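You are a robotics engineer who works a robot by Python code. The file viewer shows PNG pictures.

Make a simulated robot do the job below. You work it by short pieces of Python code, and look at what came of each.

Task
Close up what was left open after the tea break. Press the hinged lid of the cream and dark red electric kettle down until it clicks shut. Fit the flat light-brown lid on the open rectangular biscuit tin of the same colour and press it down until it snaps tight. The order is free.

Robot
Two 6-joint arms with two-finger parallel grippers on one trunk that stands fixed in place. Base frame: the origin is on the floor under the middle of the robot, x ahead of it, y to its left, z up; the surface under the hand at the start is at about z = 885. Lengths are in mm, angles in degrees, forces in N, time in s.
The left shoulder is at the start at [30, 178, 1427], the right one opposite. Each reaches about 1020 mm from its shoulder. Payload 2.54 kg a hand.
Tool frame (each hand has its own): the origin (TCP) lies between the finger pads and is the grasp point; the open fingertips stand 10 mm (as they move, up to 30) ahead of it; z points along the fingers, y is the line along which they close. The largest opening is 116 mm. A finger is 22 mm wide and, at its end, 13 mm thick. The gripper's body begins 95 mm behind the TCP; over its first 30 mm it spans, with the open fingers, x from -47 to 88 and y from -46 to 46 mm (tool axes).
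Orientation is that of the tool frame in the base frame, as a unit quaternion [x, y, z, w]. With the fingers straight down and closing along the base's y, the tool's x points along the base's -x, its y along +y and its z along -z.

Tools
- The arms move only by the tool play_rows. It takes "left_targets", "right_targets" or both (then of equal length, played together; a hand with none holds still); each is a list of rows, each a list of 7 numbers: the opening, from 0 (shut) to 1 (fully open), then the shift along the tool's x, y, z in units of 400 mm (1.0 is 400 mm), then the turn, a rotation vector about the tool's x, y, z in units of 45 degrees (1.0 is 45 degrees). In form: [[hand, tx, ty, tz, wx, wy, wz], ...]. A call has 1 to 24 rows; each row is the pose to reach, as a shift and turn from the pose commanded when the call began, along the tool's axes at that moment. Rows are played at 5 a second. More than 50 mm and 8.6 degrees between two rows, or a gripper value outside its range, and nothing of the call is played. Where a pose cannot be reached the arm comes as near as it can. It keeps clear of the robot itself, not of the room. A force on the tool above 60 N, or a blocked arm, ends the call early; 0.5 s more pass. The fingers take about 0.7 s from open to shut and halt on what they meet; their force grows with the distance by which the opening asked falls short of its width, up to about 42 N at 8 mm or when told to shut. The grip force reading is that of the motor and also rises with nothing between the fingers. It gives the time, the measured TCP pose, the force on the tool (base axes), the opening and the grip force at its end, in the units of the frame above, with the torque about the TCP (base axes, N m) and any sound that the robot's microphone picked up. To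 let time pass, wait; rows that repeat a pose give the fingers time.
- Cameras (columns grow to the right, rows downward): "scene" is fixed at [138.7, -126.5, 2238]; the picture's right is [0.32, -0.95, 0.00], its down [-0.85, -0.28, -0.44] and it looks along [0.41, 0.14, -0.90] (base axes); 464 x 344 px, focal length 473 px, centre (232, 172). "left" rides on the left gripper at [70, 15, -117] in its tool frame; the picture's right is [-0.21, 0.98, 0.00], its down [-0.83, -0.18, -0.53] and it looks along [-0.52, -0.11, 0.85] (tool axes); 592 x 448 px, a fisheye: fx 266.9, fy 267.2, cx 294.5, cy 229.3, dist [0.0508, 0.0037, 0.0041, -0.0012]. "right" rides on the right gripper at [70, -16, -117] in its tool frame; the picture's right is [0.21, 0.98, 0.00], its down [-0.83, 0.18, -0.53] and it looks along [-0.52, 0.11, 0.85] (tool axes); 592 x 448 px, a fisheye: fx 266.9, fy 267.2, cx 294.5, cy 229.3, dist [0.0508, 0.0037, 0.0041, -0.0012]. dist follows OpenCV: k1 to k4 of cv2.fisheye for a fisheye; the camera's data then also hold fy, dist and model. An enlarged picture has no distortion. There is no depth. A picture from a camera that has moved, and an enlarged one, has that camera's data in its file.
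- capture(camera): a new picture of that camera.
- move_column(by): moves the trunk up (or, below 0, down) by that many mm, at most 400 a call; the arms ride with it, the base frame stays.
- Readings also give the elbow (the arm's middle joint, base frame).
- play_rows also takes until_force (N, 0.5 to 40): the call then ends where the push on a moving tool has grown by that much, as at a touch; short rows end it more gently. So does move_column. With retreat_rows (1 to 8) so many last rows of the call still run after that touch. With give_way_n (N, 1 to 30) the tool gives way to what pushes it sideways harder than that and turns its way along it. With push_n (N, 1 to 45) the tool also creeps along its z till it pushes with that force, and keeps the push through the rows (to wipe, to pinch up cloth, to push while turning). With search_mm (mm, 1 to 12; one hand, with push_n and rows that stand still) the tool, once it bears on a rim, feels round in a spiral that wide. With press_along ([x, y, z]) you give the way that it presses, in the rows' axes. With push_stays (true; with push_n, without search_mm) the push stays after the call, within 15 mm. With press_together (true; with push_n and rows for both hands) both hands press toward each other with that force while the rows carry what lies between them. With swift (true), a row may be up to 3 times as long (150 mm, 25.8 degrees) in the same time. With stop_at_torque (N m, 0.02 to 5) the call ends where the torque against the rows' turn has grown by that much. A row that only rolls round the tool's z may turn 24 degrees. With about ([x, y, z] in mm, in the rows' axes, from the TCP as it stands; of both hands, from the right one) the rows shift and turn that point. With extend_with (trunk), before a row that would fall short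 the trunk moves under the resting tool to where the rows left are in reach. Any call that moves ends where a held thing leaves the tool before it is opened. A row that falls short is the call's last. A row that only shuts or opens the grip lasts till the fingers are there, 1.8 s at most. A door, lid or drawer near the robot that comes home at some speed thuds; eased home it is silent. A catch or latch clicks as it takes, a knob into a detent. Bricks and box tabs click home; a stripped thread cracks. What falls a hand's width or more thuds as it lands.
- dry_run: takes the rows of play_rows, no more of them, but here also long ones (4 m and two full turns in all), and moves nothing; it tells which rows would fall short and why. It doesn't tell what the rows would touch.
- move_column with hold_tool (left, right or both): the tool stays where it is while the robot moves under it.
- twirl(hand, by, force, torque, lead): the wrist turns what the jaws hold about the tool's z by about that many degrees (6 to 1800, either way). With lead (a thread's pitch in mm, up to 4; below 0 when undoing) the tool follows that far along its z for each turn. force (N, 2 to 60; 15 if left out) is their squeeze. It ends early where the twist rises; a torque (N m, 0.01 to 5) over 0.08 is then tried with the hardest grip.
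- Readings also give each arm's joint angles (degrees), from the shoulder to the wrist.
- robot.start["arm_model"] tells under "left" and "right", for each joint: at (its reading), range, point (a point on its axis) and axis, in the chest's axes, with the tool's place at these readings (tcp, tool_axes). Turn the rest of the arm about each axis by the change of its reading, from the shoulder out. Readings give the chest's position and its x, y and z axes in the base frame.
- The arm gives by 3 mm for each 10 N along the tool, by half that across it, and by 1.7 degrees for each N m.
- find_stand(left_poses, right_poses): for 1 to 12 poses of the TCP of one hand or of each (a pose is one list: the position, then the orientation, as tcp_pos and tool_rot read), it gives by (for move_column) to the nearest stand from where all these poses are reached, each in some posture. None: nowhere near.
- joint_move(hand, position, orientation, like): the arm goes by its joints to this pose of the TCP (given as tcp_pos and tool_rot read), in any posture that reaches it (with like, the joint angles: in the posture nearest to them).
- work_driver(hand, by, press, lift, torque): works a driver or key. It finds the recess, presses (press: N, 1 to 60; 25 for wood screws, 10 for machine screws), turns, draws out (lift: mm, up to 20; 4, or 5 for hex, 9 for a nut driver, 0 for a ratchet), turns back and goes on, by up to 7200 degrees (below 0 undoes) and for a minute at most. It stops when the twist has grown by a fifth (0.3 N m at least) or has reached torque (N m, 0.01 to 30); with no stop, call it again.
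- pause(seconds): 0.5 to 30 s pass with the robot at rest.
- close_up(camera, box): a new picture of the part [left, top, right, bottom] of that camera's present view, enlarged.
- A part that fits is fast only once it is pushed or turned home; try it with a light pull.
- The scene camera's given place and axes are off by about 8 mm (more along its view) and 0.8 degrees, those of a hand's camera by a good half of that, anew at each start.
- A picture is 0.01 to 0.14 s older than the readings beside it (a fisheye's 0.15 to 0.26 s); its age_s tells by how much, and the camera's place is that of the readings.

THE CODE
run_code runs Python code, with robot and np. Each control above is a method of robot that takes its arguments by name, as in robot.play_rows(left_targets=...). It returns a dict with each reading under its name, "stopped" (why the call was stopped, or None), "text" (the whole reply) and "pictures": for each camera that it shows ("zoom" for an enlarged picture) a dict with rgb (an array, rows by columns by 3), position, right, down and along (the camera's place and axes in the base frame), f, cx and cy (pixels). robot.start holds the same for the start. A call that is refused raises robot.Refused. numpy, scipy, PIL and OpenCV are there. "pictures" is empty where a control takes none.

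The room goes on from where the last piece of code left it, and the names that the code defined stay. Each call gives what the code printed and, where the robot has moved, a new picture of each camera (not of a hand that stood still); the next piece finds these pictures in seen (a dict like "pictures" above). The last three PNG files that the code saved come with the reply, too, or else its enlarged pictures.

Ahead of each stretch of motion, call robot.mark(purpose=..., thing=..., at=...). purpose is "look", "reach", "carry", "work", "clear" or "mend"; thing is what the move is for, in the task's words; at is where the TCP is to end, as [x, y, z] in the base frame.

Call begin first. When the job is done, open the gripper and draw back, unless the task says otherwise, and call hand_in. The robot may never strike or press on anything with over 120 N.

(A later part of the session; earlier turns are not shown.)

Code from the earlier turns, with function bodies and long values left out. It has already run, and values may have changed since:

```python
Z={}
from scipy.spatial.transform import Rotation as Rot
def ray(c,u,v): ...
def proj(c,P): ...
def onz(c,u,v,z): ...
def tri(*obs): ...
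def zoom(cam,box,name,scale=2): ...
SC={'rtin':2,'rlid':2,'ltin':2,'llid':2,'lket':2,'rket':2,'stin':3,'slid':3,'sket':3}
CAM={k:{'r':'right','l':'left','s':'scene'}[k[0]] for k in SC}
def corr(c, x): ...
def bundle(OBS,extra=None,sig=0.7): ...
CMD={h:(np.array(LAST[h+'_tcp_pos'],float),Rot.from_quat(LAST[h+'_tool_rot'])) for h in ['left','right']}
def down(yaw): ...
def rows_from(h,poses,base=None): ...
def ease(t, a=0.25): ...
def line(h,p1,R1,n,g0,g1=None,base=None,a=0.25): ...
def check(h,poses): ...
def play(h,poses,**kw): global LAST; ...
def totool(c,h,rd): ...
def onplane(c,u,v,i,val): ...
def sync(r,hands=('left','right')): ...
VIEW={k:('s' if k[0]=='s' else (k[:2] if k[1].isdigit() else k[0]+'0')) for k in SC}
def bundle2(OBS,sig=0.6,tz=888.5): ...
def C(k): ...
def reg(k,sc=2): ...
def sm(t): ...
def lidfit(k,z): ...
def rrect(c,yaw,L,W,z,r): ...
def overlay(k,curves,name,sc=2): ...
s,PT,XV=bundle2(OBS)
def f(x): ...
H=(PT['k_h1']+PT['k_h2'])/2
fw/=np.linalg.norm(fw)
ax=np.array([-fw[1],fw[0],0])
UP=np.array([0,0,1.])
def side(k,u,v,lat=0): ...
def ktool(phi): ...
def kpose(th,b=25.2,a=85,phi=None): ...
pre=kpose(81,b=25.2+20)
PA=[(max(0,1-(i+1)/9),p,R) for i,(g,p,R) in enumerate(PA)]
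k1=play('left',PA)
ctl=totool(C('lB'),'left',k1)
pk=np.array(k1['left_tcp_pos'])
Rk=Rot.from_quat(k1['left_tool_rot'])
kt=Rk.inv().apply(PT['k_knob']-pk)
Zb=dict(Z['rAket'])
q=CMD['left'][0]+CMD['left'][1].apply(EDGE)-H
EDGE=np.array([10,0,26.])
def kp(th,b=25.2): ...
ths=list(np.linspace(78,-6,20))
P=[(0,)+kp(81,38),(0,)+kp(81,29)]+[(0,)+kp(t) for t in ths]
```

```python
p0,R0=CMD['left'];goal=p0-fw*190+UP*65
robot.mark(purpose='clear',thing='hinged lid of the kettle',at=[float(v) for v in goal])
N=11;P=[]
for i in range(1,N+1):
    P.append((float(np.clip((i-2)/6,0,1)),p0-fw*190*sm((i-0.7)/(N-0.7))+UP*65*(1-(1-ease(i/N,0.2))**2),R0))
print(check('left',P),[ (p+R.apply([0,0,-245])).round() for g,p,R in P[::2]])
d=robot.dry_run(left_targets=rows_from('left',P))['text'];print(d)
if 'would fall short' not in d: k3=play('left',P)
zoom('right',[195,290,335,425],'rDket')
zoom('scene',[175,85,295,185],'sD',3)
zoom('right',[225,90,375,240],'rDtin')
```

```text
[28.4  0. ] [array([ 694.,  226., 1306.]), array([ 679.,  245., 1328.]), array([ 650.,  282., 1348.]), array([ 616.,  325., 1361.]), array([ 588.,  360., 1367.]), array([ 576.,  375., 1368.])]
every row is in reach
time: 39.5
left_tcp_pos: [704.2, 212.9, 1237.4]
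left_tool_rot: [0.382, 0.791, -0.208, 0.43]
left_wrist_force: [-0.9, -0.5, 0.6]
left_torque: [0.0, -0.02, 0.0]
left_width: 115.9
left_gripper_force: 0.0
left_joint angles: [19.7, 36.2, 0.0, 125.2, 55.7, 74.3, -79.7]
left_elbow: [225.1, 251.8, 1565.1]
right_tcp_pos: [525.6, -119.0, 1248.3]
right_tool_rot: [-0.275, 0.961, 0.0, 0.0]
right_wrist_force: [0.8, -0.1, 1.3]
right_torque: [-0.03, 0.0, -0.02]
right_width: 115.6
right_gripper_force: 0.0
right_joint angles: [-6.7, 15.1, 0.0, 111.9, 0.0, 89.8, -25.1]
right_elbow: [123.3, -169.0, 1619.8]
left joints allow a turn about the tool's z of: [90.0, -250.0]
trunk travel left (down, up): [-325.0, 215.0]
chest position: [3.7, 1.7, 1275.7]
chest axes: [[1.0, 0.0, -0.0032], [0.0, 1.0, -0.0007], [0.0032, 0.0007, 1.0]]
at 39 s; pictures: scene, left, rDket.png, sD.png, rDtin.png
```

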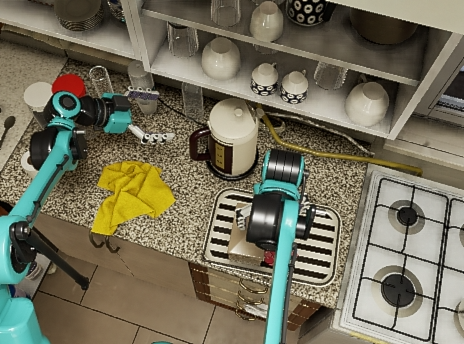

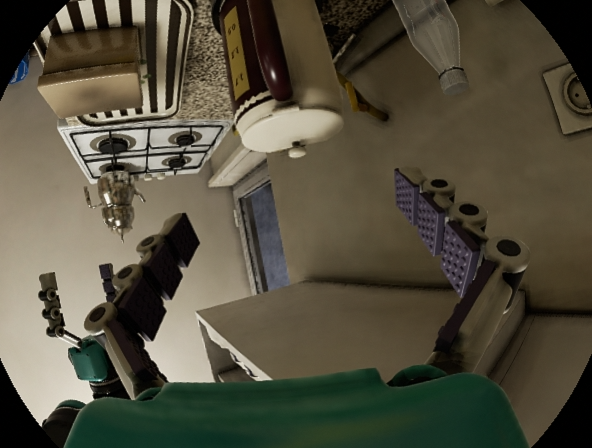

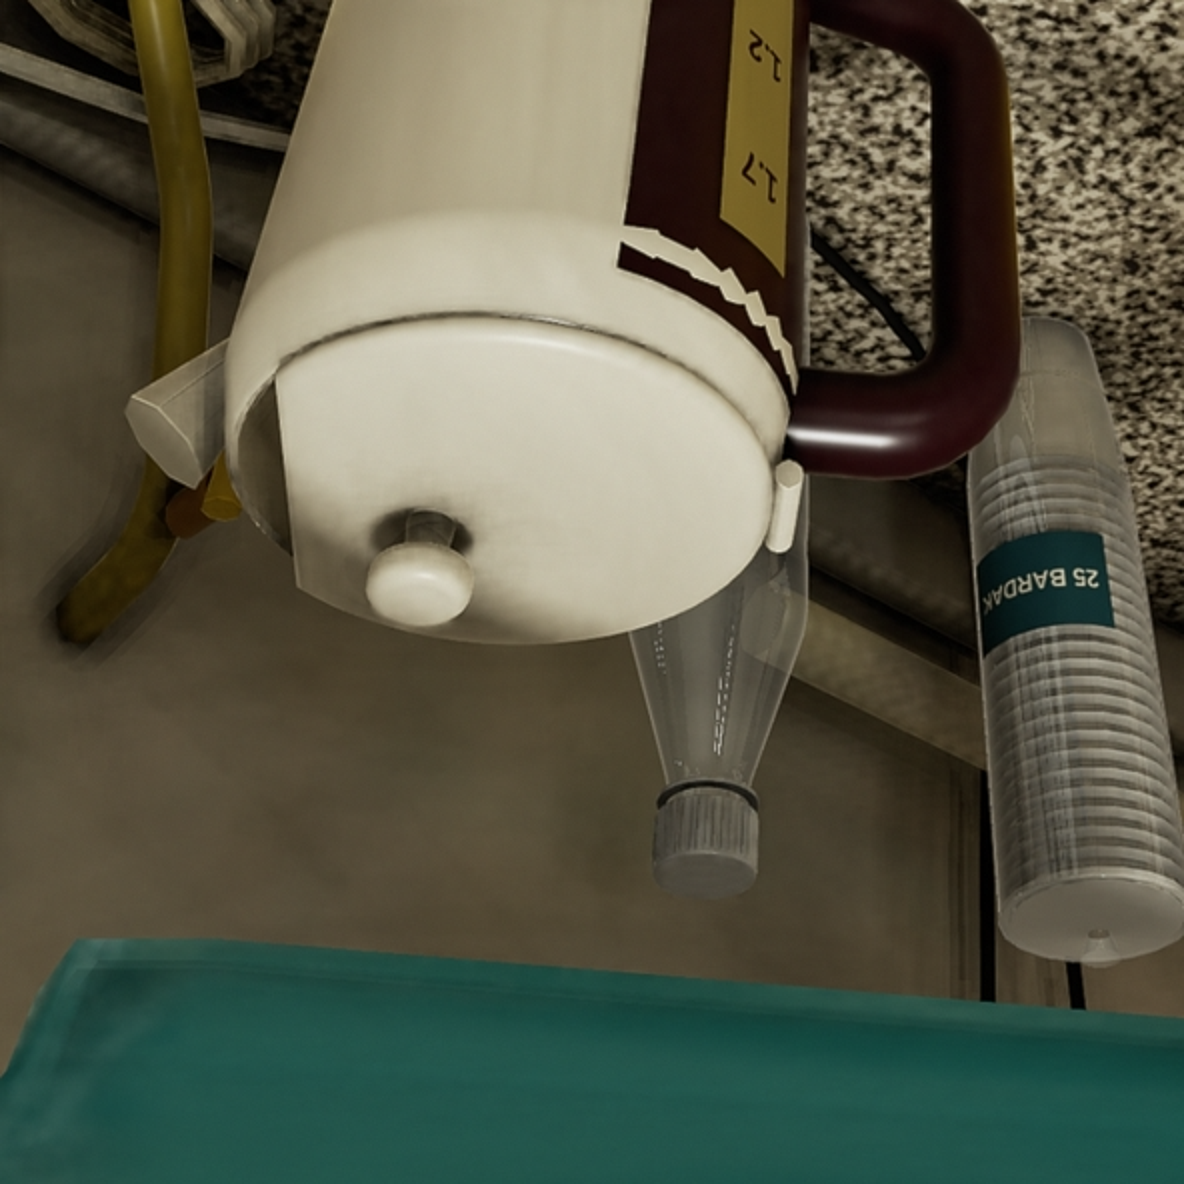

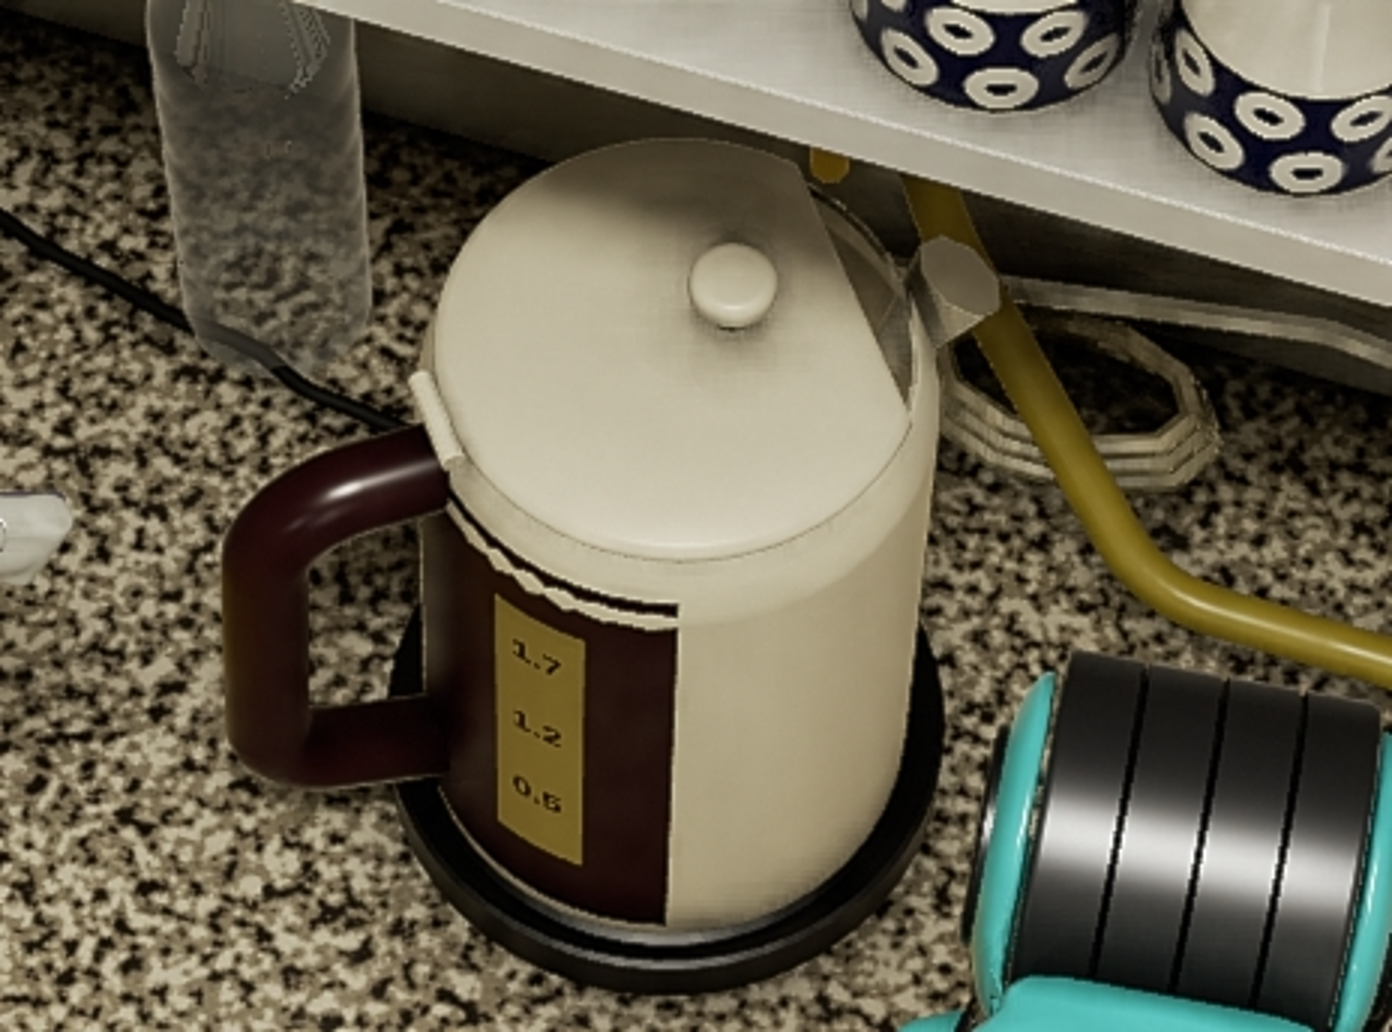

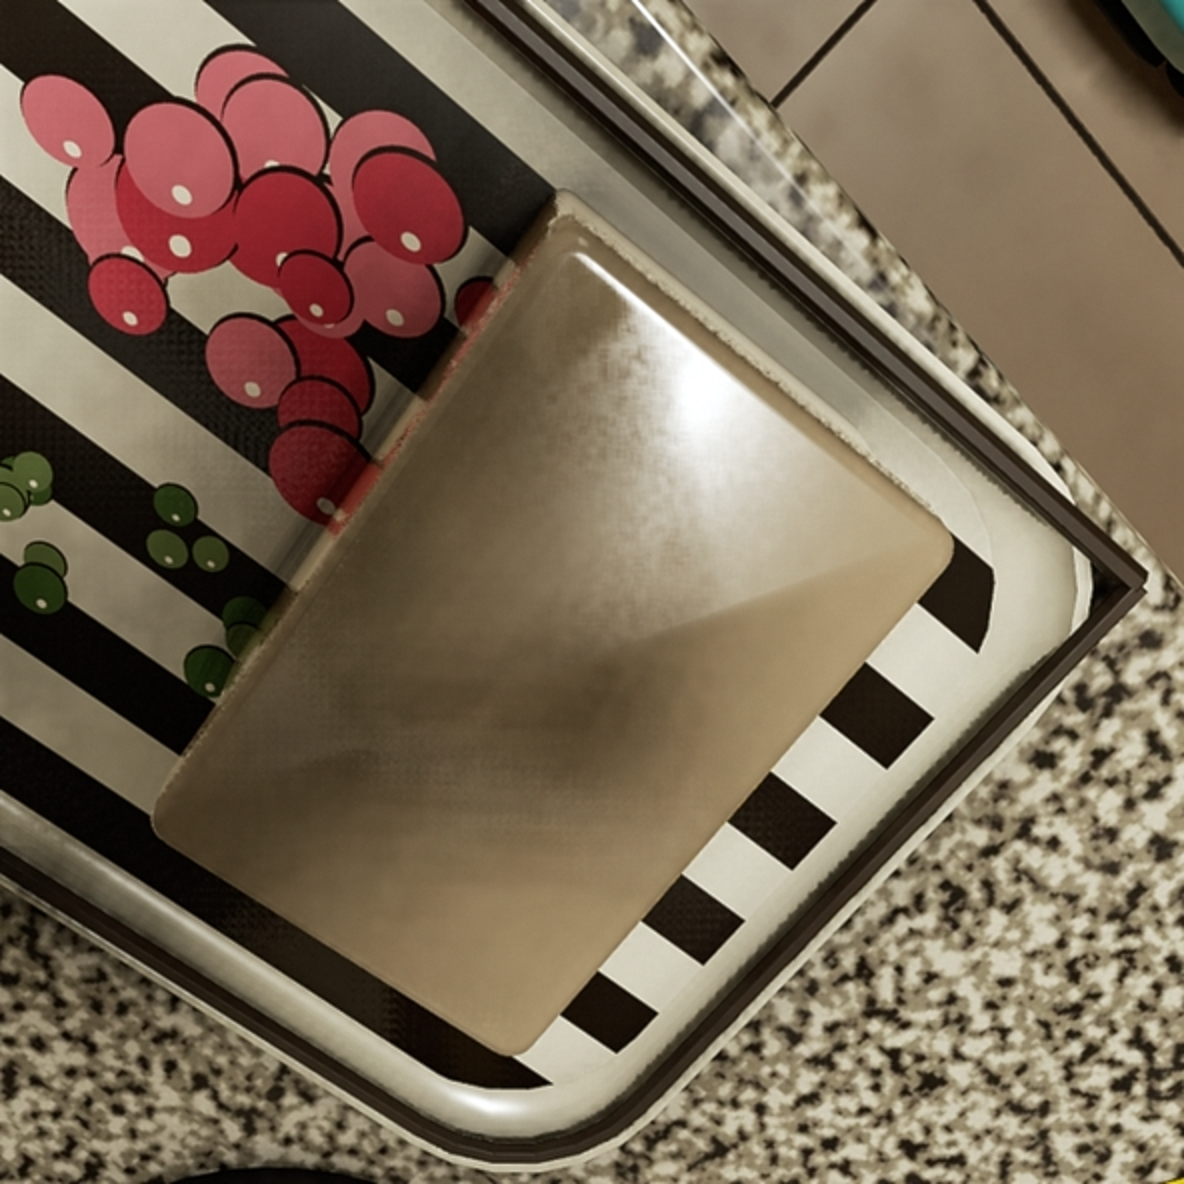

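```python
zoom('left',[25,10,165,135],'lEtin')
zoom('left',[225,70,355,175],'lEket')
for z in [985,987,989]:
    a=np.array([onz(C('rAtin'),u/2,v/2,z)[:2] for u,v in [(987,752),(766,1015),(580,893)]])
    b=np.array([onz(C('lAtin'),u/2,v/2,z)[:2] for u,v in [(307,522),(735,971)]])
    print(z,a.ravel(),np.linalg.norm(a[0]-a[1]),np.linalg.norm(a[1]-a[2]),b.ravel())
```

```text
985 [ 492.37  -33.13  639.33  -12.01  650.51 -110.49] 148.46560543725178 99.11423592200245 [ 503.95 -130.99  651.42 -112.98]
987 [ 492.27  -33.85  638.45  -12.84  649.57 -110.8 ] 147.6795743067367 98.58948896338903 [ 503.85 -128.7   650.46 -110.8 ]
989 [ 492.17  -34.57  637.57  -13.67  648.64 -111.11] 146.8935431762216 98.06474200477557 [ 503.76 -126.42  649.5  -108.62]
at 39 s; pictures: lEtin.png, lEket.png
```

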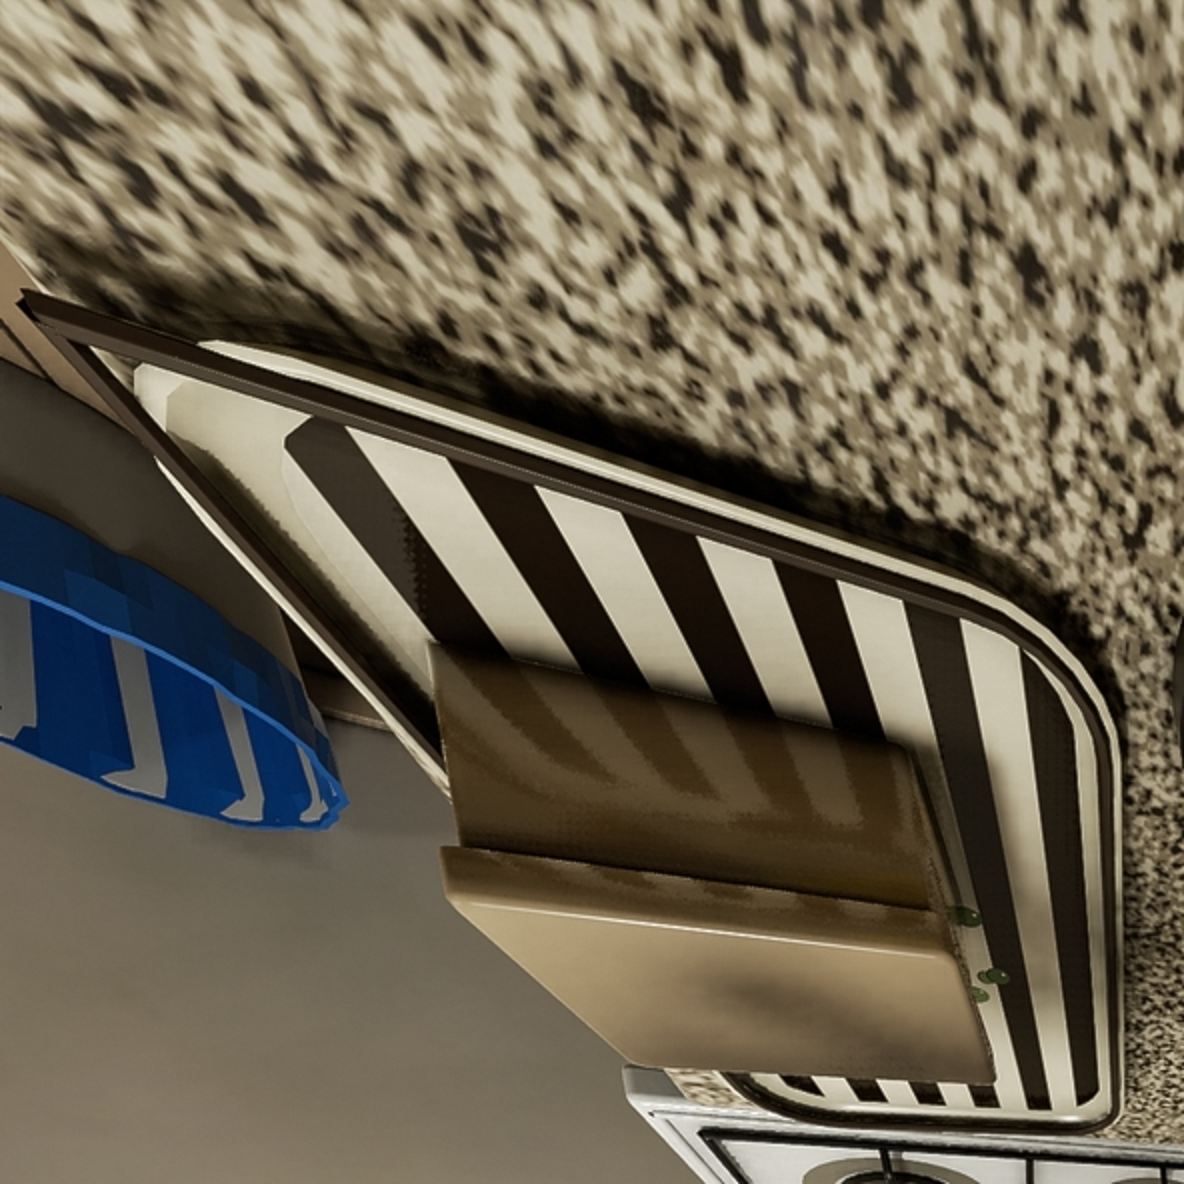

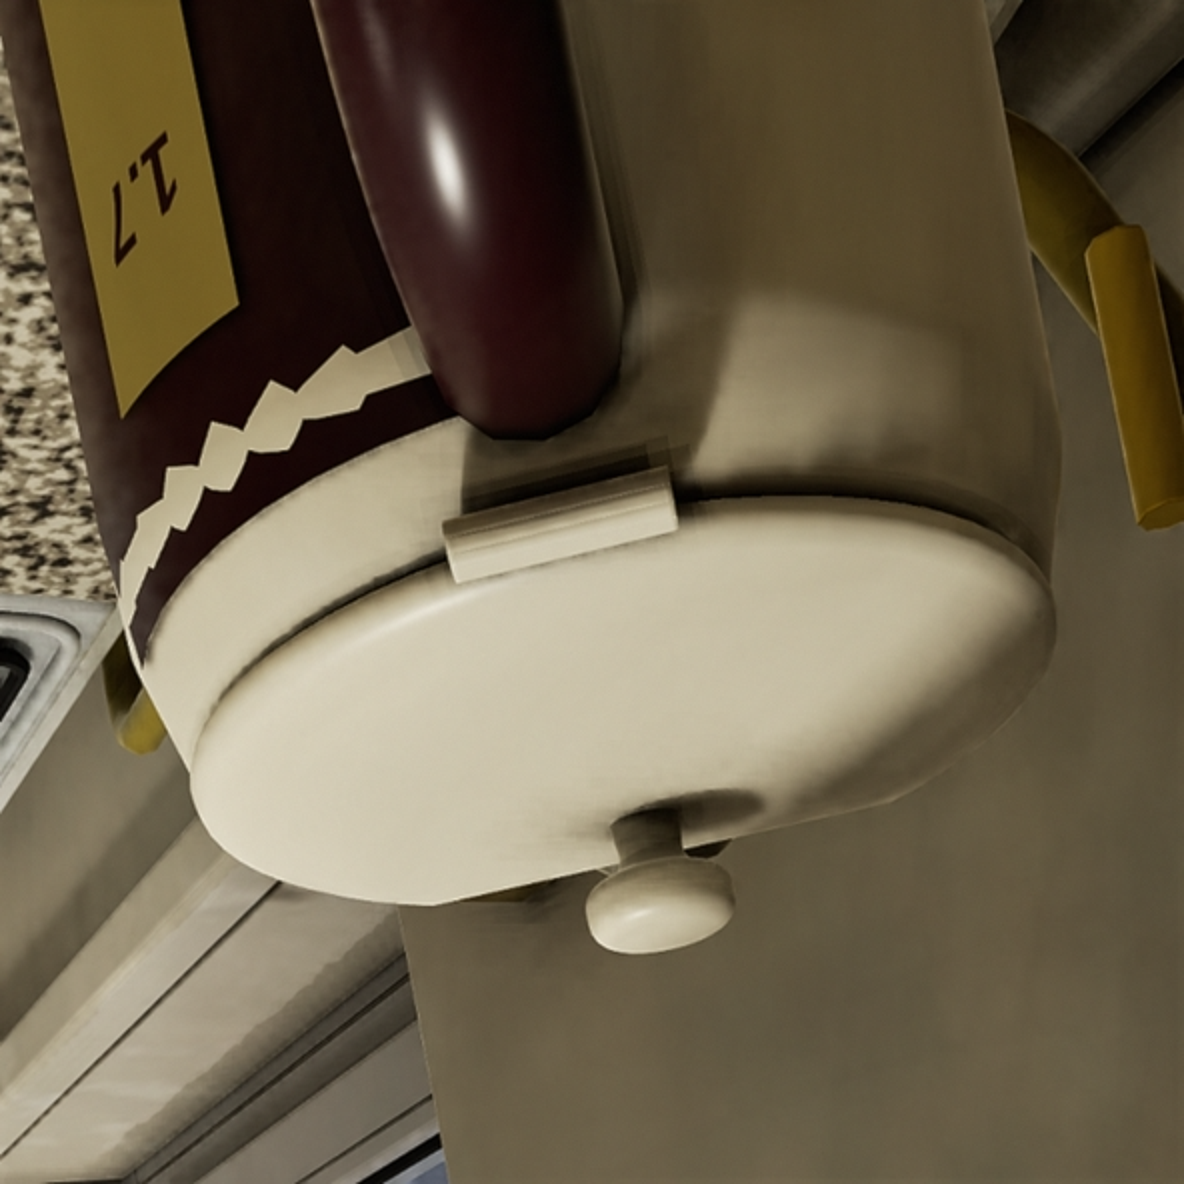

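Request:
hand_in()

```text
Handed in.
```

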